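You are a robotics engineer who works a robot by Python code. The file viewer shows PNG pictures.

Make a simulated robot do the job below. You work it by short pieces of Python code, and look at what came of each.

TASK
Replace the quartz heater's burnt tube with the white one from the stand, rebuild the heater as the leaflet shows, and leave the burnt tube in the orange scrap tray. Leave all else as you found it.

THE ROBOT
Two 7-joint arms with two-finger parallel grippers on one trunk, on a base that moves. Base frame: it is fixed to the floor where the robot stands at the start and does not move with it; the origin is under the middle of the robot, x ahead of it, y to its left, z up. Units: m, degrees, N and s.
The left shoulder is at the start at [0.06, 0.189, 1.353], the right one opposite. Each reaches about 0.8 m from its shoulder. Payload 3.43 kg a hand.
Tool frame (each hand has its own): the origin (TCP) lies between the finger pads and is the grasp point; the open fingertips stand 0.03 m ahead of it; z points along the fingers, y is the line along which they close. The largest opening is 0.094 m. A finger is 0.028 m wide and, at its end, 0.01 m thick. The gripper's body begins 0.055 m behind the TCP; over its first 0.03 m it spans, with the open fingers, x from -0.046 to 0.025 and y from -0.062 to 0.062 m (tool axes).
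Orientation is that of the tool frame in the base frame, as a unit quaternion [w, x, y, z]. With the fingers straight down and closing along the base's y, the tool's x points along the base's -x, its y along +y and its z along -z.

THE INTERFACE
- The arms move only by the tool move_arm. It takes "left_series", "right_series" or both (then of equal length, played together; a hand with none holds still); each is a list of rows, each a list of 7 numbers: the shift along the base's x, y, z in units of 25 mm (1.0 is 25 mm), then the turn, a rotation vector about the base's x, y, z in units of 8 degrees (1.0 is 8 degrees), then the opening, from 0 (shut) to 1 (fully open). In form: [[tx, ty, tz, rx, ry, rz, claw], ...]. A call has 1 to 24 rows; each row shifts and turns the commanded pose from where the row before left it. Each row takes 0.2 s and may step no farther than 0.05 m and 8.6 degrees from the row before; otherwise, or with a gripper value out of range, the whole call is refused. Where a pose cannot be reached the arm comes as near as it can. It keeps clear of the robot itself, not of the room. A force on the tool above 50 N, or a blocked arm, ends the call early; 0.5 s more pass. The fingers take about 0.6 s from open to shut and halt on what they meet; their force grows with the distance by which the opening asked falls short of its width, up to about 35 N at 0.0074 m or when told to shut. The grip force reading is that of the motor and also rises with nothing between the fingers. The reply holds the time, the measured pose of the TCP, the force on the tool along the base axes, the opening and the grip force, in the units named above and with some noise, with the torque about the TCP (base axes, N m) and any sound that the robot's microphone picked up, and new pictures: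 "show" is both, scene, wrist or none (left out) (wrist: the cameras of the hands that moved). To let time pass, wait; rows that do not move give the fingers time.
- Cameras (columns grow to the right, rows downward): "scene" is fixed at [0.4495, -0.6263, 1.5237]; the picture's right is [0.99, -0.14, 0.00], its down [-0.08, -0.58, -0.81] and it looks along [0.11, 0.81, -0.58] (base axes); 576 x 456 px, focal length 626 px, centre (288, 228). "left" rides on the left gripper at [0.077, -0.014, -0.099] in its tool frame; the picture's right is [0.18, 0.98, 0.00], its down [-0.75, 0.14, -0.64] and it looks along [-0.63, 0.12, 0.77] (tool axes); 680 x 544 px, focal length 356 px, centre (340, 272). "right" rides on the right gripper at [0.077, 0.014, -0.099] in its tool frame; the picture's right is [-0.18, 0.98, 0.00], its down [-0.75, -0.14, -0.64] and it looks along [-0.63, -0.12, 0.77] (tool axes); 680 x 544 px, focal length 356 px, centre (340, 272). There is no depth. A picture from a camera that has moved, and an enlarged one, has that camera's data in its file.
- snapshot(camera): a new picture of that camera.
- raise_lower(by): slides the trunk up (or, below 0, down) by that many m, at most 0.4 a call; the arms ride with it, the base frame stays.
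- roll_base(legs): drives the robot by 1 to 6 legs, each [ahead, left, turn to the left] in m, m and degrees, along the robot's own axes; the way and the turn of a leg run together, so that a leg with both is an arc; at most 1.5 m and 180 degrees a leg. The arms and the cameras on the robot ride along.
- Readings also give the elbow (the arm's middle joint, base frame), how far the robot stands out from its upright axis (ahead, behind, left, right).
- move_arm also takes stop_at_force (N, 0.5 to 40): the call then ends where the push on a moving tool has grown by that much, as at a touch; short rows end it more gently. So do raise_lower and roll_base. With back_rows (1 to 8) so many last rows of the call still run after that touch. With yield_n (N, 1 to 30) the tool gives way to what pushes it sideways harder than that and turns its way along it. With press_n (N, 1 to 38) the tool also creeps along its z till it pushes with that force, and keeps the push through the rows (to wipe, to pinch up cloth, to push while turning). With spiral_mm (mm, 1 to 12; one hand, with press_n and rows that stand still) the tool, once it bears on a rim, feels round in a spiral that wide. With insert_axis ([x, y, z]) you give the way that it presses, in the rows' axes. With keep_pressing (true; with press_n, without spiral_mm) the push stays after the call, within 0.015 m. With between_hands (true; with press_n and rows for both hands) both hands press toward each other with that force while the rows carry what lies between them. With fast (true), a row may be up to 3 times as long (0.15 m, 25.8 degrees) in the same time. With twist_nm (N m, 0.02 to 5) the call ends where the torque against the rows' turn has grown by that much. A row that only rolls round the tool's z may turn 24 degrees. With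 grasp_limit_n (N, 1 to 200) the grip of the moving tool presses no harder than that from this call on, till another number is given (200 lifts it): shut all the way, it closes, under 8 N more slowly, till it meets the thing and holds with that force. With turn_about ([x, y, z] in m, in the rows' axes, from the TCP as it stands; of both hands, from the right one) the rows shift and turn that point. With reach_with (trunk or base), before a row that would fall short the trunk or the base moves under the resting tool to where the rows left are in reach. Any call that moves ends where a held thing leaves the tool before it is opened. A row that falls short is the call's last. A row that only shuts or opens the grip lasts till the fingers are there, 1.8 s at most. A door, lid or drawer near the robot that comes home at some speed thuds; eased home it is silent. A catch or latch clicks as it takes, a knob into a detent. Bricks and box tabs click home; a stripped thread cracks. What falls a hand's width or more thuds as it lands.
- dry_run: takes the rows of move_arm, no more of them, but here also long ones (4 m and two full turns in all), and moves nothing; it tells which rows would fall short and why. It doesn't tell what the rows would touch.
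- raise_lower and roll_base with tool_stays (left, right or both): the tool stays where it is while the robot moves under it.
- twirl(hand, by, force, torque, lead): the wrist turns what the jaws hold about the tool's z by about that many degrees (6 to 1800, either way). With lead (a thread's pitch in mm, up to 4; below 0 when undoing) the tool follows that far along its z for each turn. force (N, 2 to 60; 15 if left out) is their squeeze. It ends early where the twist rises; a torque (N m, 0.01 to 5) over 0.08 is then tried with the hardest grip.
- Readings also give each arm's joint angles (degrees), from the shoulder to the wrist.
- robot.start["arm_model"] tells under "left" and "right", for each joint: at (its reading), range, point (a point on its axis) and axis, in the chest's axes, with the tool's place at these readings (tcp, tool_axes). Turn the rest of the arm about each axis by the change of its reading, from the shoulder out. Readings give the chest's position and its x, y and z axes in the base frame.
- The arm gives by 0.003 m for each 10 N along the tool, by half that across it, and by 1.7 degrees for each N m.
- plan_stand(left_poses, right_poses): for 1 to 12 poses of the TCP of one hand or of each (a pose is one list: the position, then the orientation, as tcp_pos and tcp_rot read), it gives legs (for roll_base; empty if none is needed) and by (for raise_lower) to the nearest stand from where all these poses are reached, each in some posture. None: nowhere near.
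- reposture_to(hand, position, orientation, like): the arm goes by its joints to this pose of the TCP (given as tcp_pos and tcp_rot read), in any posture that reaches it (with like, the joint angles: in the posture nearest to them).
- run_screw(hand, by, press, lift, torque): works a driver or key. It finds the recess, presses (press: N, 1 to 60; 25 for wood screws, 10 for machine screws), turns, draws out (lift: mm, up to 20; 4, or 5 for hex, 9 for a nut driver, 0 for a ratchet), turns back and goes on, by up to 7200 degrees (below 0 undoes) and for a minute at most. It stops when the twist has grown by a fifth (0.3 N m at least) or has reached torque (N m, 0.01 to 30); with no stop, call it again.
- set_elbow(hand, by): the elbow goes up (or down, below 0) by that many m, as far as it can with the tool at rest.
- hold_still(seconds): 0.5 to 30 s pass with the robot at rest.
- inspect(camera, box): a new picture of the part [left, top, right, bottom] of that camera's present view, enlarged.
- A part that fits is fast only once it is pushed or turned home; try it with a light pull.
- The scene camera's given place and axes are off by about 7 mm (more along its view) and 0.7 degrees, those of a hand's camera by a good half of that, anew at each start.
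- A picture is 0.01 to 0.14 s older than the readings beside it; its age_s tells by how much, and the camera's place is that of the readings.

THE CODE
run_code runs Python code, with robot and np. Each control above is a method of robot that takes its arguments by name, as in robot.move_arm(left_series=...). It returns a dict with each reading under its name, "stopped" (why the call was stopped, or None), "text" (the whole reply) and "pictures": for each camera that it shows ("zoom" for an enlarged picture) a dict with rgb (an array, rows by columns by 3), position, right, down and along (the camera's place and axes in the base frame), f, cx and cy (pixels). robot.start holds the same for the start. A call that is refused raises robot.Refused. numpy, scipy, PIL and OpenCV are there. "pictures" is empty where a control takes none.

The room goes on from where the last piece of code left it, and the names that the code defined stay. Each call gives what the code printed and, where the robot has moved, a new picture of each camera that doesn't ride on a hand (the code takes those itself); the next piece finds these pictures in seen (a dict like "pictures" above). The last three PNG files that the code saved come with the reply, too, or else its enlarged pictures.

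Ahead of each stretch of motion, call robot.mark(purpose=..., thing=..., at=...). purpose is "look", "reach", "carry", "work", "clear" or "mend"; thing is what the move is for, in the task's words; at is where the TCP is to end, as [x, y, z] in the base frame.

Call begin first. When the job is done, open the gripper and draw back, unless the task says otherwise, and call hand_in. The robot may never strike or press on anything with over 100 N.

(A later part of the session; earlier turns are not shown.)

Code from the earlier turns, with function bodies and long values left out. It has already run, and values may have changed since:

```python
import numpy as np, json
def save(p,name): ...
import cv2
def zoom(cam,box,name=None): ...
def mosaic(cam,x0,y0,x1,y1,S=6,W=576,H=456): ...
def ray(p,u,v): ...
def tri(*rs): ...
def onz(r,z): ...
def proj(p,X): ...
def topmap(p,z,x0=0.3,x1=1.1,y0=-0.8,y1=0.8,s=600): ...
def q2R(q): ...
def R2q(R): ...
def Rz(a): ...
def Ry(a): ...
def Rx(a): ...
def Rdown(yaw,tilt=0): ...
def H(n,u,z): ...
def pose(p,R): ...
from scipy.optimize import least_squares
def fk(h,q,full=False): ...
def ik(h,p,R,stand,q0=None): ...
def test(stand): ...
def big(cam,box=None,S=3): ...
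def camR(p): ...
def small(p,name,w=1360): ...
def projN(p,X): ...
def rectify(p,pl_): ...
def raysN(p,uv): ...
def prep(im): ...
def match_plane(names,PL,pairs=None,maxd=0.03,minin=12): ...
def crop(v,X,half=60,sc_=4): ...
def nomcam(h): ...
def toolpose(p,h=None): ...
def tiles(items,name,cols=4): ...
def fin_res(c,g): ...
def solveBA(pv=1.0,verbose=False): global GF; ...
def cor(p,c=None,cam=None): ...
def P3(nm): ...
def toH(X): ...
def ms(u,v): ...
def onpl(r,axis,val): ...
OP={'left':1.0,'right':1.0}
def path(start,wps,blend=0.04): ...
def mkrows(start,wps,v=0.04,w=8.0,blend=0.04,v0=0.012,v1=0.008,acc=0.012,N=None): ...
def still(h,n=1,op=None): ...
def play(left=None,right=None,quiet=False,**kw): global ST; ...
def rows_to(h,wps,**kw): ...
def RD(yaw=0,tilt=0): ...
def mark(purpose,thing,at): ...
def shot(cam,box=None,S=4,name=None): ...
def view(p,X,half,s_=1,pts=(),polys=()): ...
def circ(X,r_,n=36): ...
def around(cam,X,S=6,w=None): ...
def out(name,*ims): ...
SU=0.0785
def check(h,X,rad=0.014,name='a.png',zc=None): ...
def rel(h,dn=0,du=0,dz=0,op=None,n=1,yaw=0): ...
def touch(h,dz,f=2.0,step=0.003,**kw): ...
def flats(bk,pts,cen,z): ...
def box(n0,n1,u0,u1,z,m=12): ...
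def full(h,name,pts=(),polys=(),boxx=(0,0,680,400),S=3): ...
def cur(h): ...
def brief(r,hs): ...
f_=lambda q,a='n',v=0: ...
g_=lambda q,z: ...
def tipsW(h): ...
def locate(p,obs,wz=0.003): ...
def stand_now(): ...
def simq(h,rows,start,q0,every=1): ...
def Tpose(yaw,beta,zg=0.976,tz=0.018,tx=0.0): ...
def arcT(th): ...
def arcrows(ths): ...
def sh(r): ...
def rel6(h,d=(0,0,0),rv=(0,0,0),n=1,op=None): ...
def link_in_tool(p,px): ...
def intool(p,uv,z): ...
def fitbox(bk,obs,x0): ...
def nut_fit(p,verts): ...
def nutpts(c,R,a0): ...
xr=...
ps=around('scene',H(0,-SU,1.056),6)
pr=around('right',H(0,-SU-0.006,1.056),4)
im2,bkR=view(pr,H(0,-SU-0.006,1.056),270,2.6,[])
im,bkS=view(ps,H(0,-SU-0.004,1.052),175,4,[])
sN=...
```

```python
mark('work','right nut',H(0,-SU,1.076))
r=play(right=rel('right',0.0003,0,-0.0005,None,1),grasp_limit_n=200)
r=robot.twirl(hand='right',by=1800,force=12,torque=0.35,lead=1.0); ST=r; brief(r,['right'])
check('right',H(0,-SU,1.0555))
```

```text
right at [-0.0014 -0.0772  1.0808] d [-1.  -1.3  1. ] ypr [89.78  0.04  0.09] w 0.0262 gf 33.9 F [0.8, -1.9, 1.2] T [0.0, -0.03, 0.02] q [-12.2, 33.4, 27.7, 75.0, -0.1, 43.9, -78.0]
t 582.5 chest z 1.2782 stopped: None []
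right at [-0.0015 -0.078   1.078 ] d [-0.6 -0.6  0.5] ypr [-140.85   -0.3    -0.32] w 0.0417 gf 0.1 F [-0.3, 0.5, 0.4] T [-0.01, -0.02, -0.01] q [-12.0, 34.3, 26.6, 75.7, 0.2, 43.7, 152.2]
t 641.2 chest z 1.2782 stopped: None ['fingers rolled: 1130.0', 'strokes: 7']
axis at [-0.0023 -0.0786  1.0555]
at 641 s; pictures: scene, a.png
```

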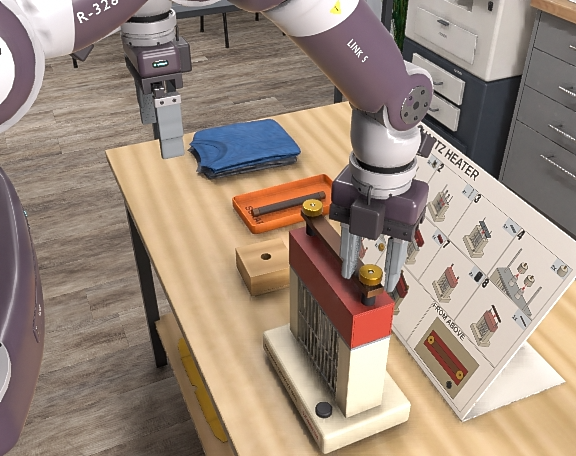

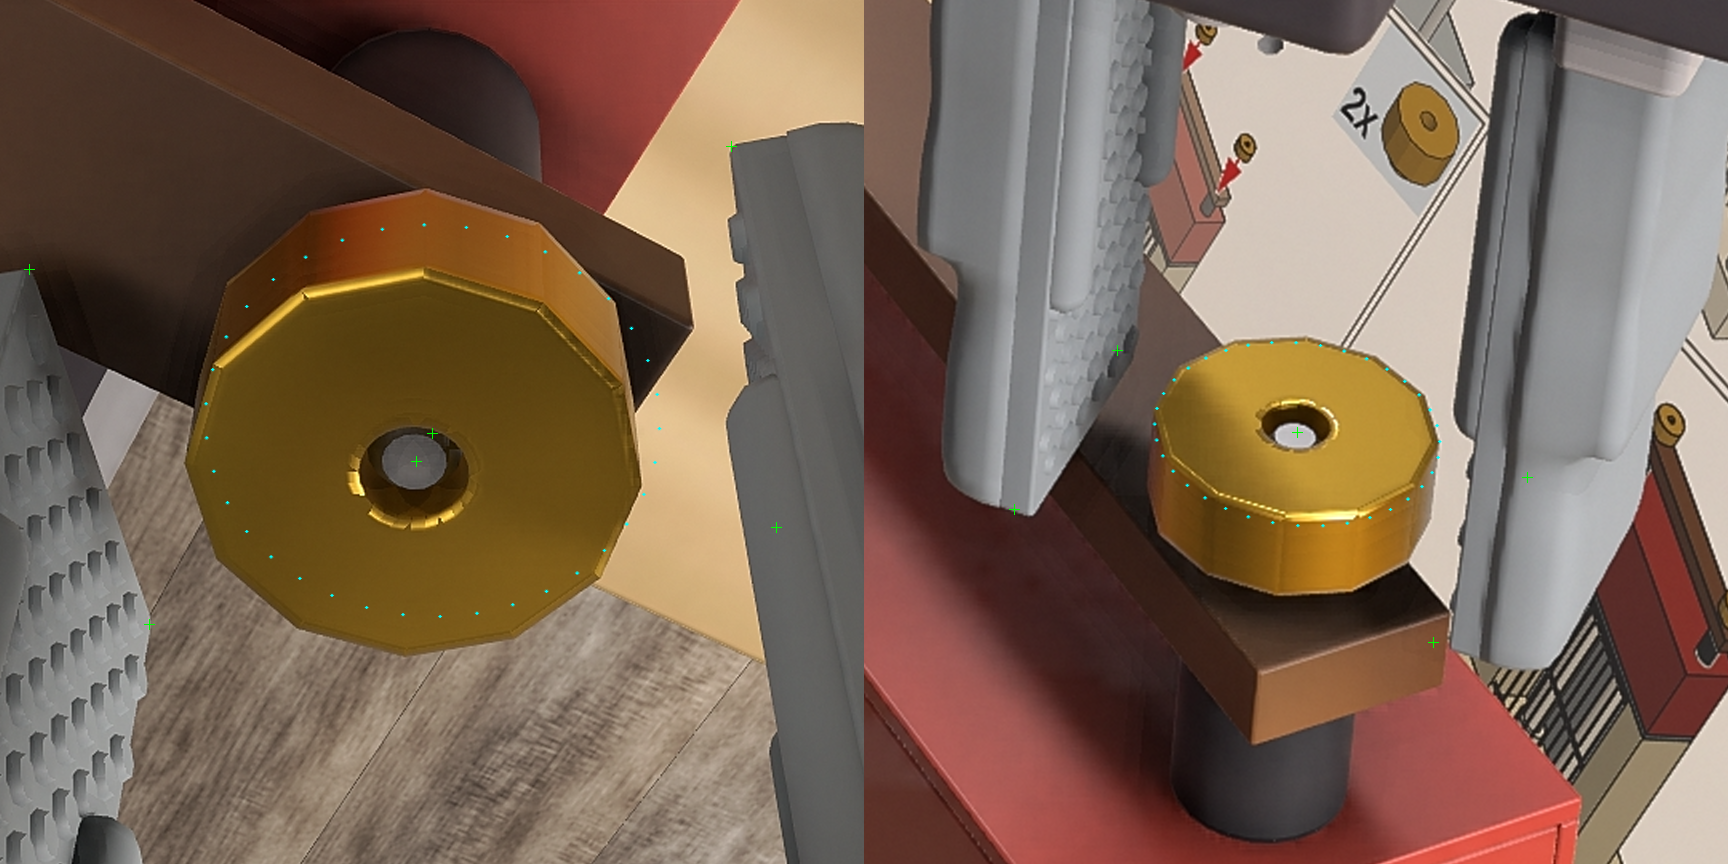

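```python
mark('work','right nut',H(0,-SU,1.076))
r=robot.twirl(hand='right',by=900,force=12,torque=0.35,lead=1.0); ST=r; brief(r,['right'])
check('right',H(0,-SU,1.0555))
```

```text
right at [-0.001  -0.0783  1.0778] d [-0.  -0.9  0.3] ypr [10.23  1.07  0.15] w 0.0424 gf 0.0 F [-0.2, 0.3, 0.0] T [-0.01, -0.01, -0.01] q [-12.0, 34.9, 26.1, 75.4, 0.1, 44.6, 1.3]
t 692.8 chest z 1.2782 stopped: it turns too hard, or the strokes slip, at about 0.29 N m ['fingers rolled: 363.0', 'strokes: 6']
axis at [-0.0015 -0.0793  1.0555]
at 693 s; pictures: scene, a.png
```

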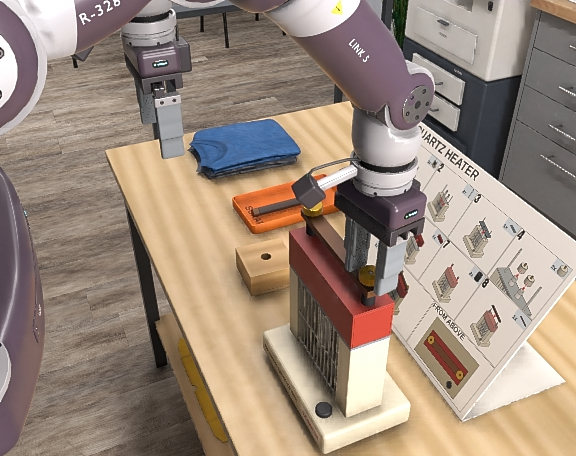

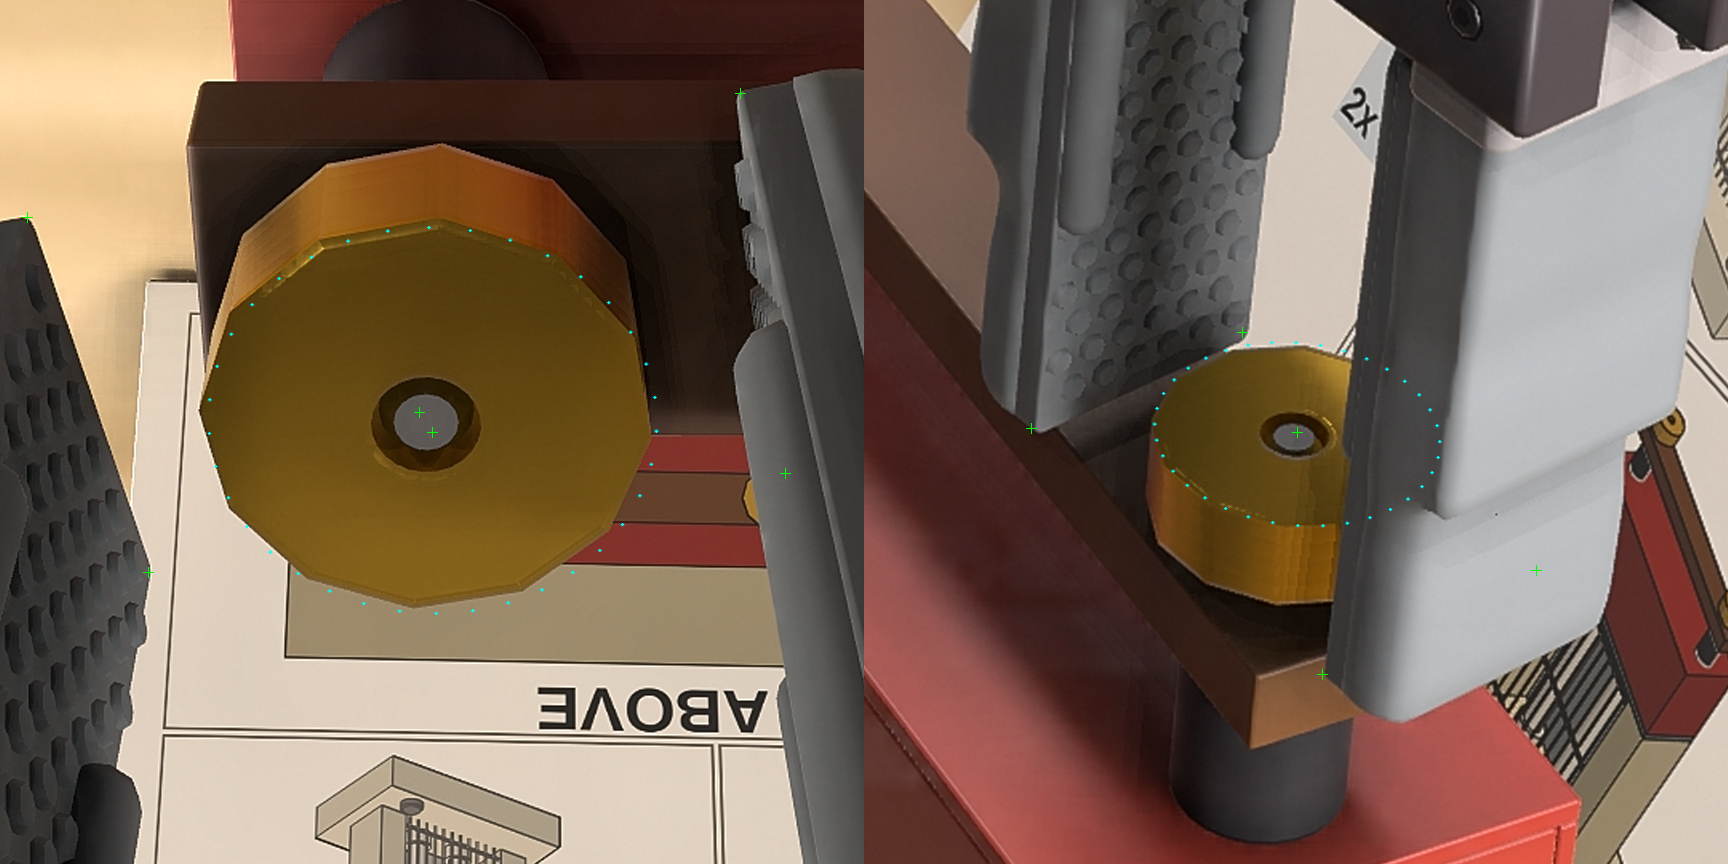

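```python
print(ST['text'])
ims=[]
for s_ in (1,-1):
    X=H(0,s_*SU,1.045)
    p=around('scene',X,6)
    im,bk=view(p,X,200,2.2,[H(0,s_*SU,1.0555)],[circ(H(0,s_*SU,1.0555),0.014)])
    ims.append(im)
out('a.png',*ims)
a=robot.snapshot(camera='scene')['pictures']['scene']['rgb']
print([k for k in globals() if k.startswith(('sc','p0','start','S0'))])
out('b.png',cv2.resize(a,None,fx=2,fy=2,interpolation=cv2.INTER_CUBIC))
```

```text
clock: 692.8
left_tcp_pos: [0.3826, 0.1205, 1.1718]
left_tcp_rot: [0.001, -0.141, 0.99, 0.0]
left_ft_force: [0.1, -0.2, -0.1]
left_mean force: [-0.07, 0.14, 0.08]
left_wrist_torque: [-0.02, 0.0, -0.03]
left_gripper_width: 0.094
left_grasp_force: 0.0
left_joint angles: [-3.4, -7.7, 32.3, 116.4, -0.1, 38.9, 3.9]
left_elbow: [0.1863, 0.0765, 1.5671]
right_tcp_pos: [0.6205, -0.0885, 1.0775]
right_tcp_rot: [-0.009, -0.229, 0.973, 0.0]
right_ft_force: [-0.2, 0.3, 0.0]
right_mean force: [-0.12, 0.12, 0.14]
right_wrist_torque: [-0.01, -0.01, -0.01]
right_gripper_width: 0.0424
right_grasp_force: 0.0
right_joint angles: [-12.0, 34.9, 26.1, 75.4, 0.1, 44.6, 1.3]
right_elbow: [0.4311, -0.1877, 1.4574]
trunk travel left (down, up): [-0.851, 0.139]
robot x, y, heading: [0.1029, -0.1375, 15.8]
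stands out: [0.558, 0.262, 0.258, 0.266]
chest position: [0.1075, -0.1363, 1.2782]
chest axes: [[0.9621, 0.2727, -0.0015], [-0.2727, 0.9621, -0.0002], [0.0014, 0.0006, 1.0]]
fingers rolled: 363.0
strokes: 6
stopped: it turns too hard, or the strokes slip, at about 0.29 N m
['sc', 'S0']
at 693 s; pictures: a.png, b.png
```

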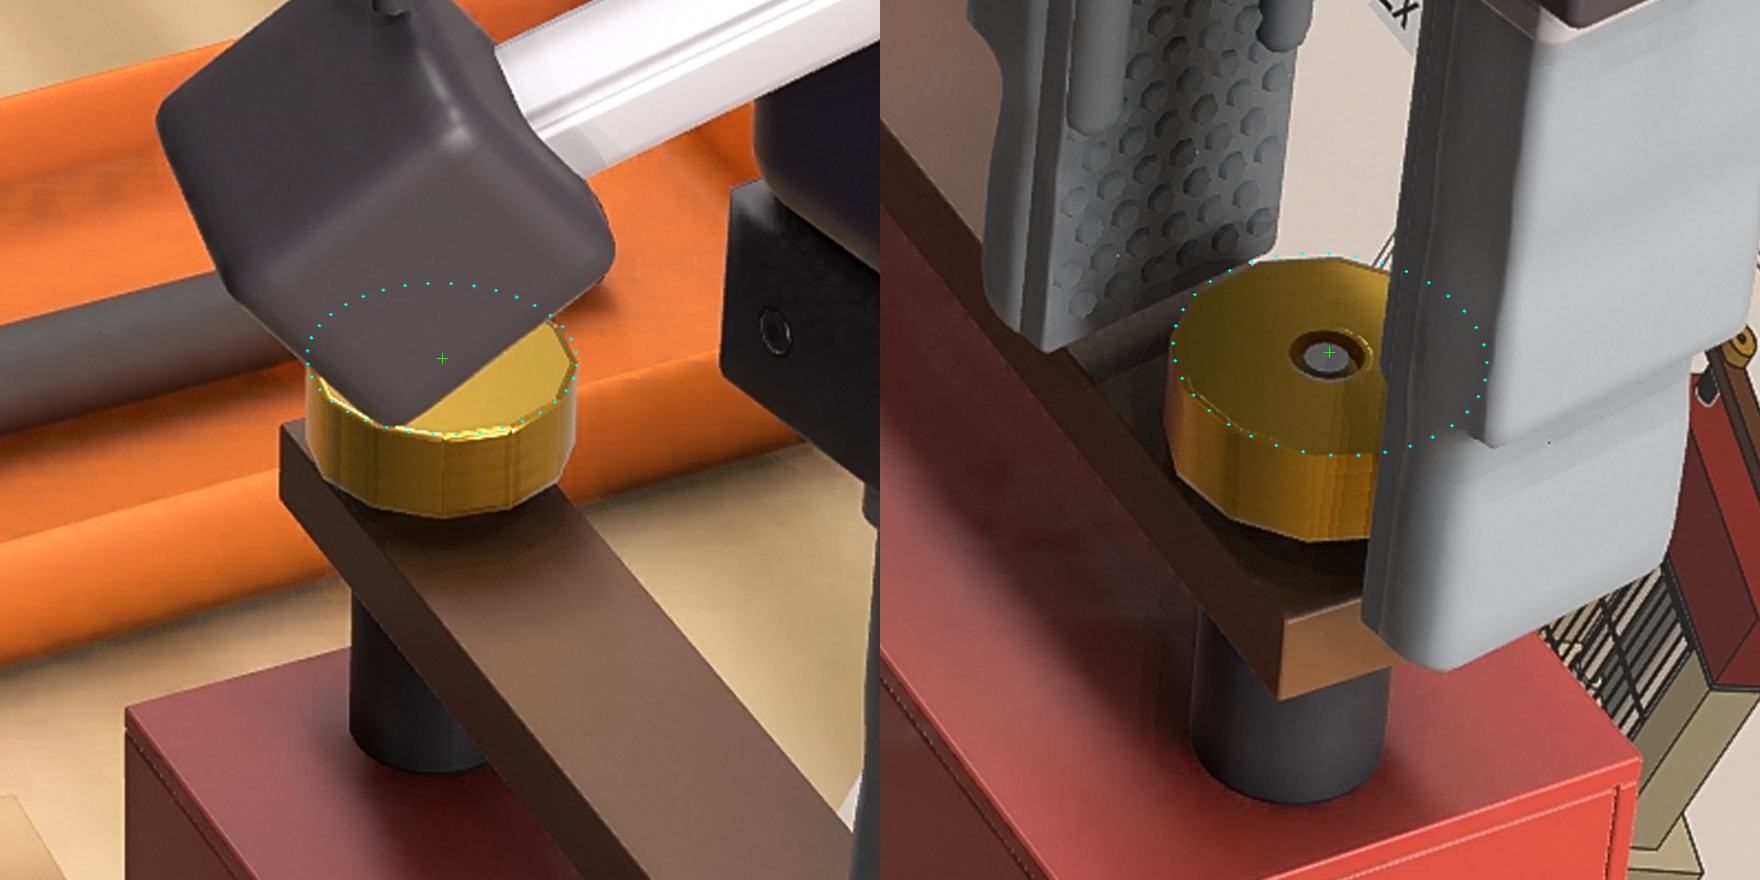

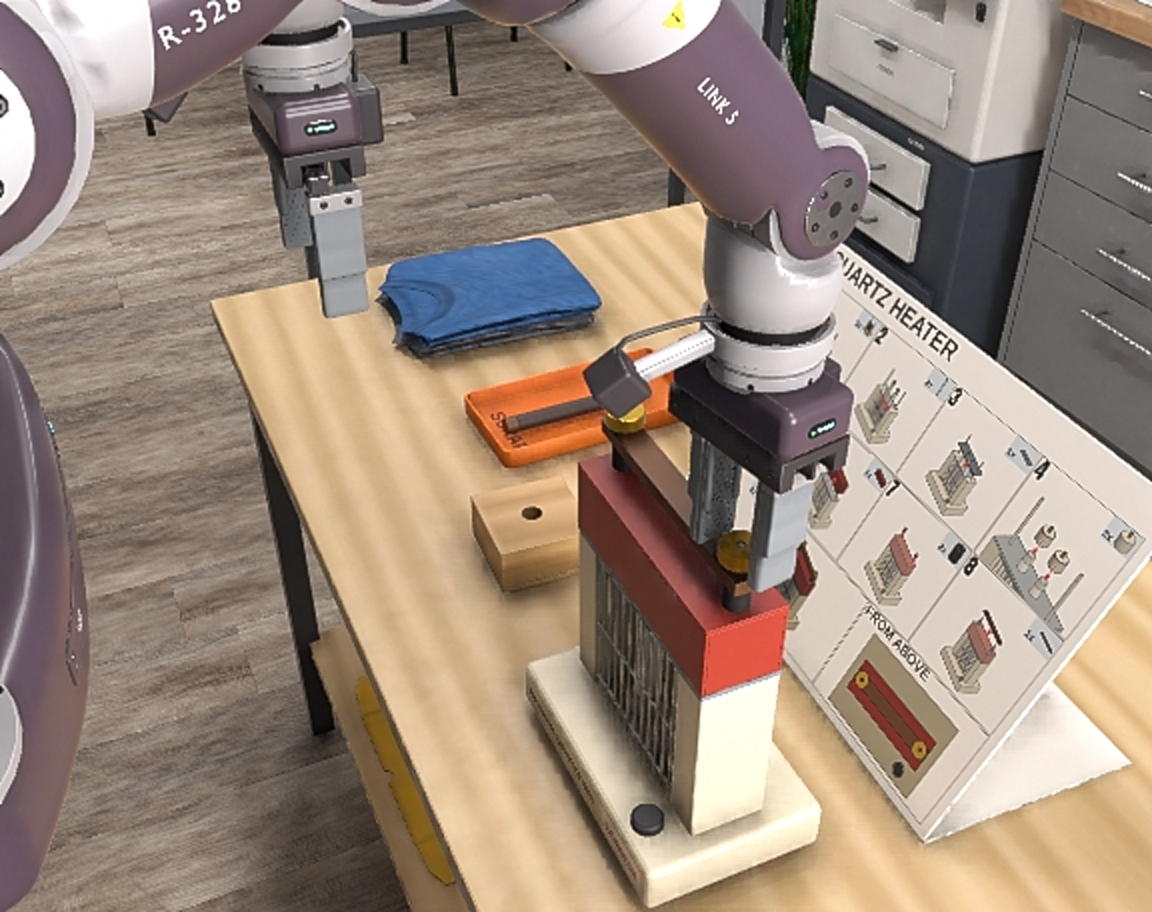

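```python
OP['right']=0.45
t,R=cur('right'); h_=toH(t)
END=H(-0.17,-0.17,1.17)
mark('clear','right nut',END)
rows=rows_to('right',[(H(h_[0],h_[1],1.135),RD(10,0),0.7),(END,RD(0,0),1.0)],blend=0.025)
d=robot.dry_run(right_series=rows); print(len(rows),d['text'][:400])
r=play(right=rows)
```

```text
9 every row is in reach
right at [-0.1718 -0.1688  1.1703] d [-0.  -0.3  0.4] ypr [ 0.01 -0.15 -0.1 ] w 0.0922 gf 0.0 F [-0.4, 0.5, 0.1] T [-0.02, 0.01, -0.01] q [-0.8, -6.9, 33.0, 115.9, -0.1, 37.8, 0.4]
t 695.2 chest z 1.282 stopped: None []
at 695 s; pictures: scene
```

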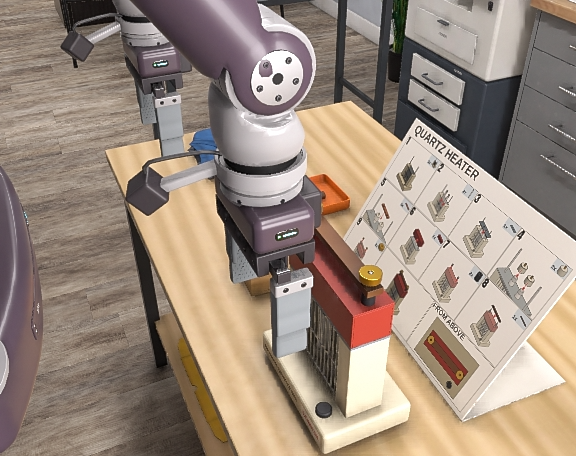

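```python
L=robot.snapshot(camera='left')['pictures']['left']['rgb']; Rr=robot.snapshot(camera='right')['pictures']['right']['rgb']
out('a.png',cv2.resize(L,None,fx=1.4,fy=1.4,interpolation=cv2.INTER_CUBIC),cv2.resize(Rr,None,fx=1.4,fy=1.4,interpolation=cv2.INTER_CUBIC))
a=robot.snapshot(camera='scene')['pictures']['scene']['rgb']; a0=robot.start['pictures']['scene']['rgb']
out('b.png',cv2.resize(a0,None,fx=1.6,fy=1.6,interpolation=cv2.INTER_CUBIC),cv2.resize(a,None,fx=1.6,fy=1.6,interpolation=cv2.INTER_CUBIC))
p=around('right',H(-0.02,0,0.93),3); p2=around('left',H(-0.02,0,0.93),3)
out('c.png',p2['rgb'],p['rgb'])
```

```text
at 695 s; pictures: a.png, b.png, c.png
```

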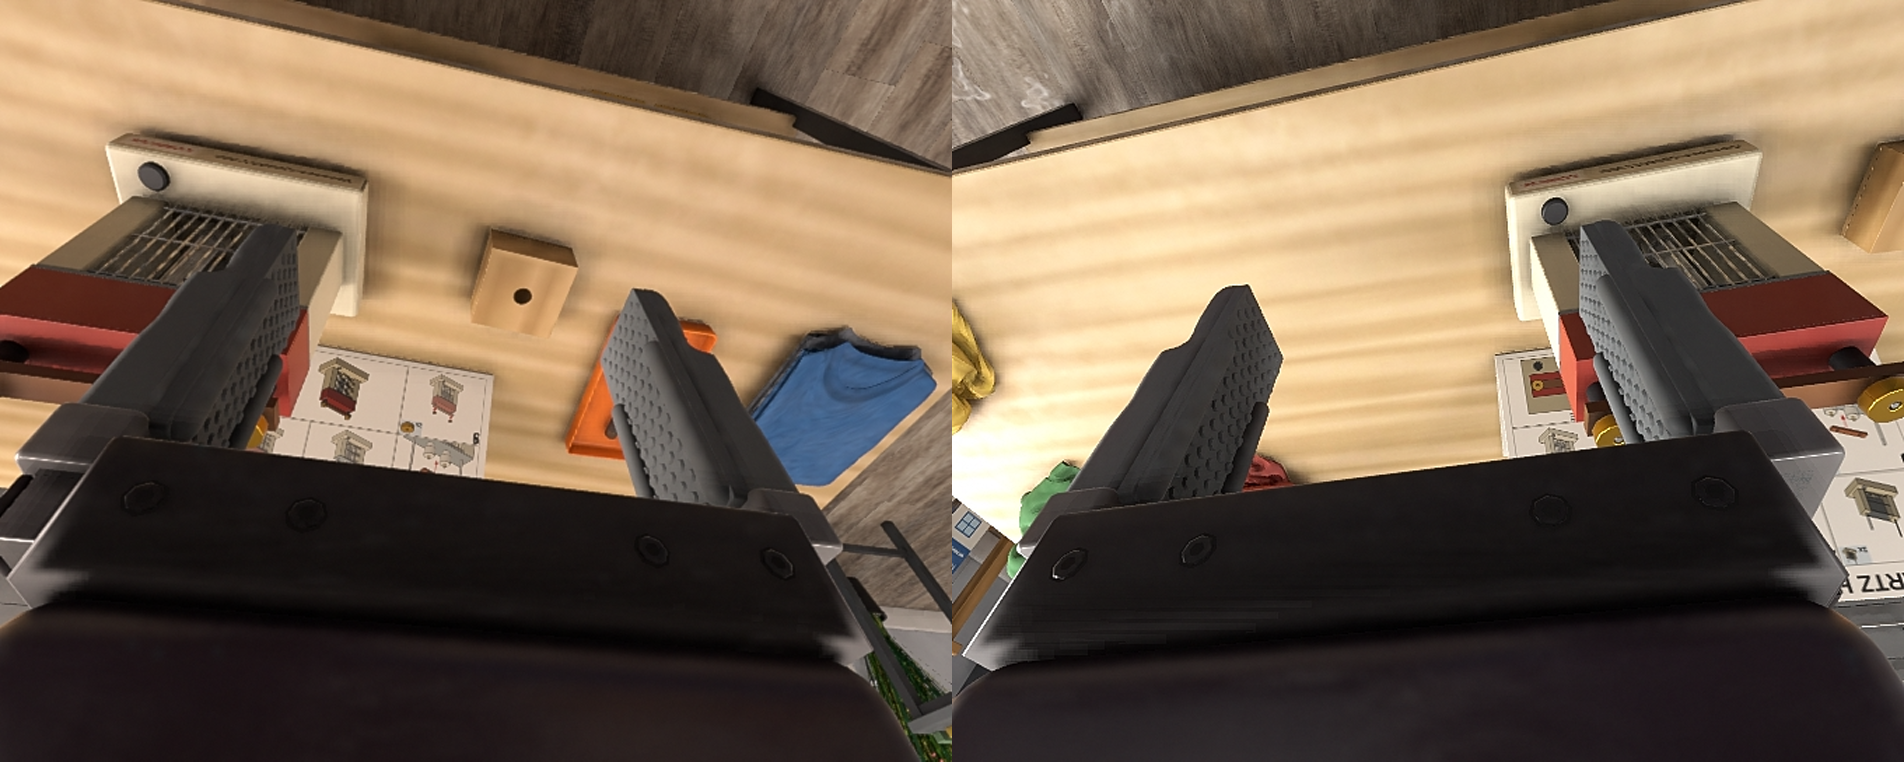

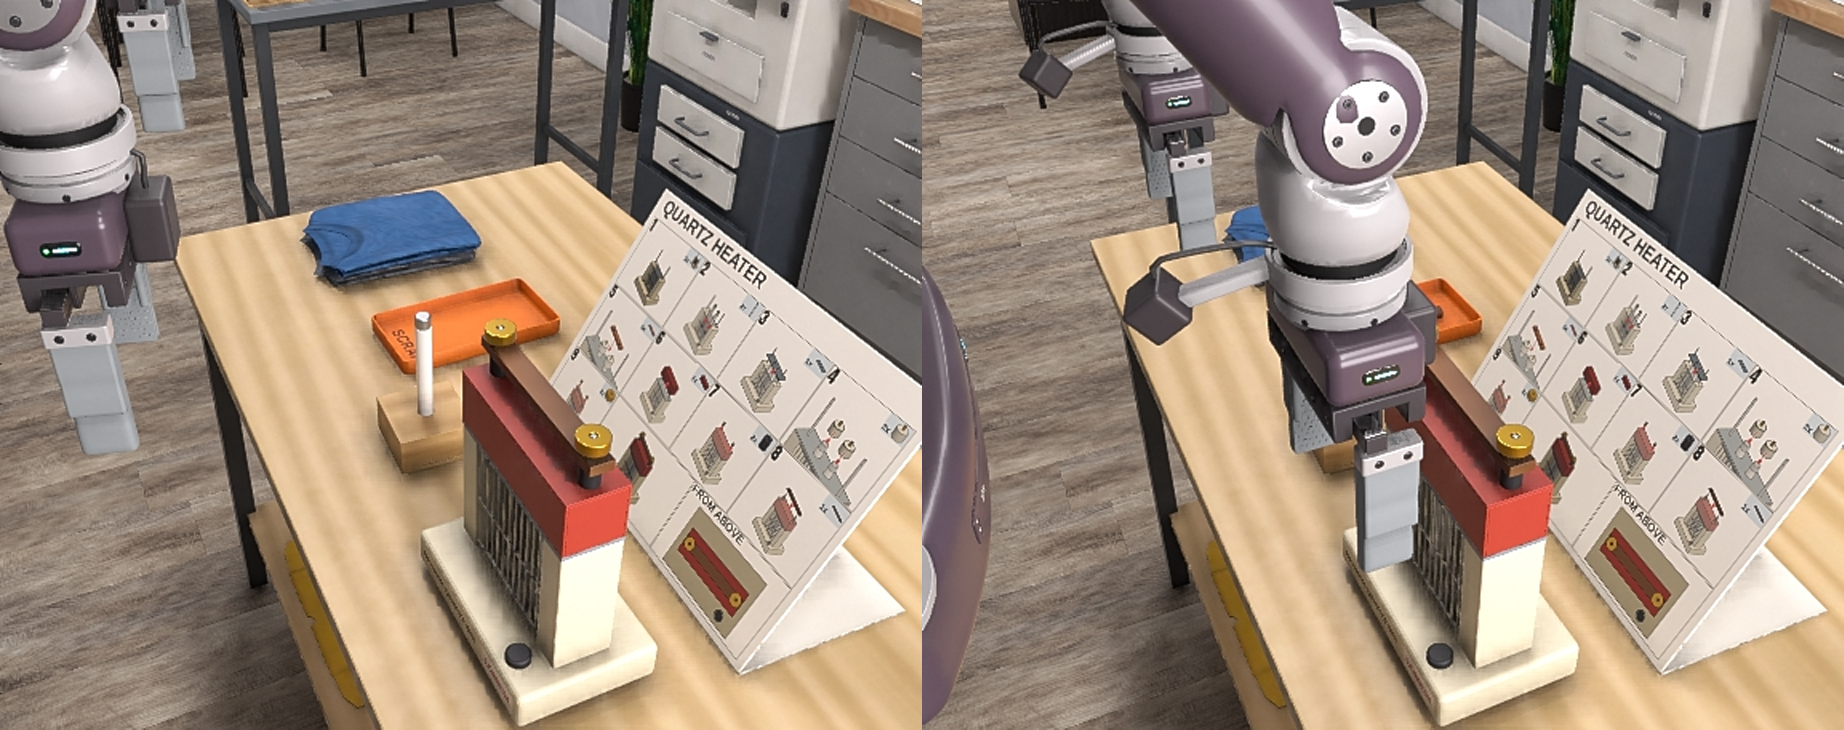

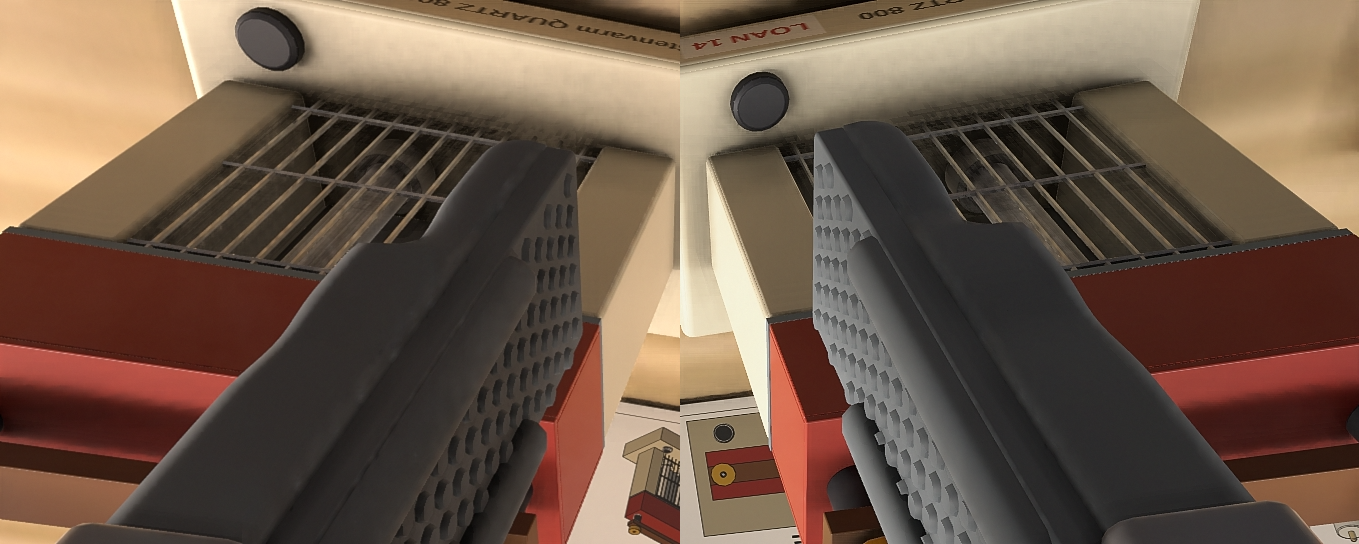

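Request:
hand_in()

```text
Handed in.
```

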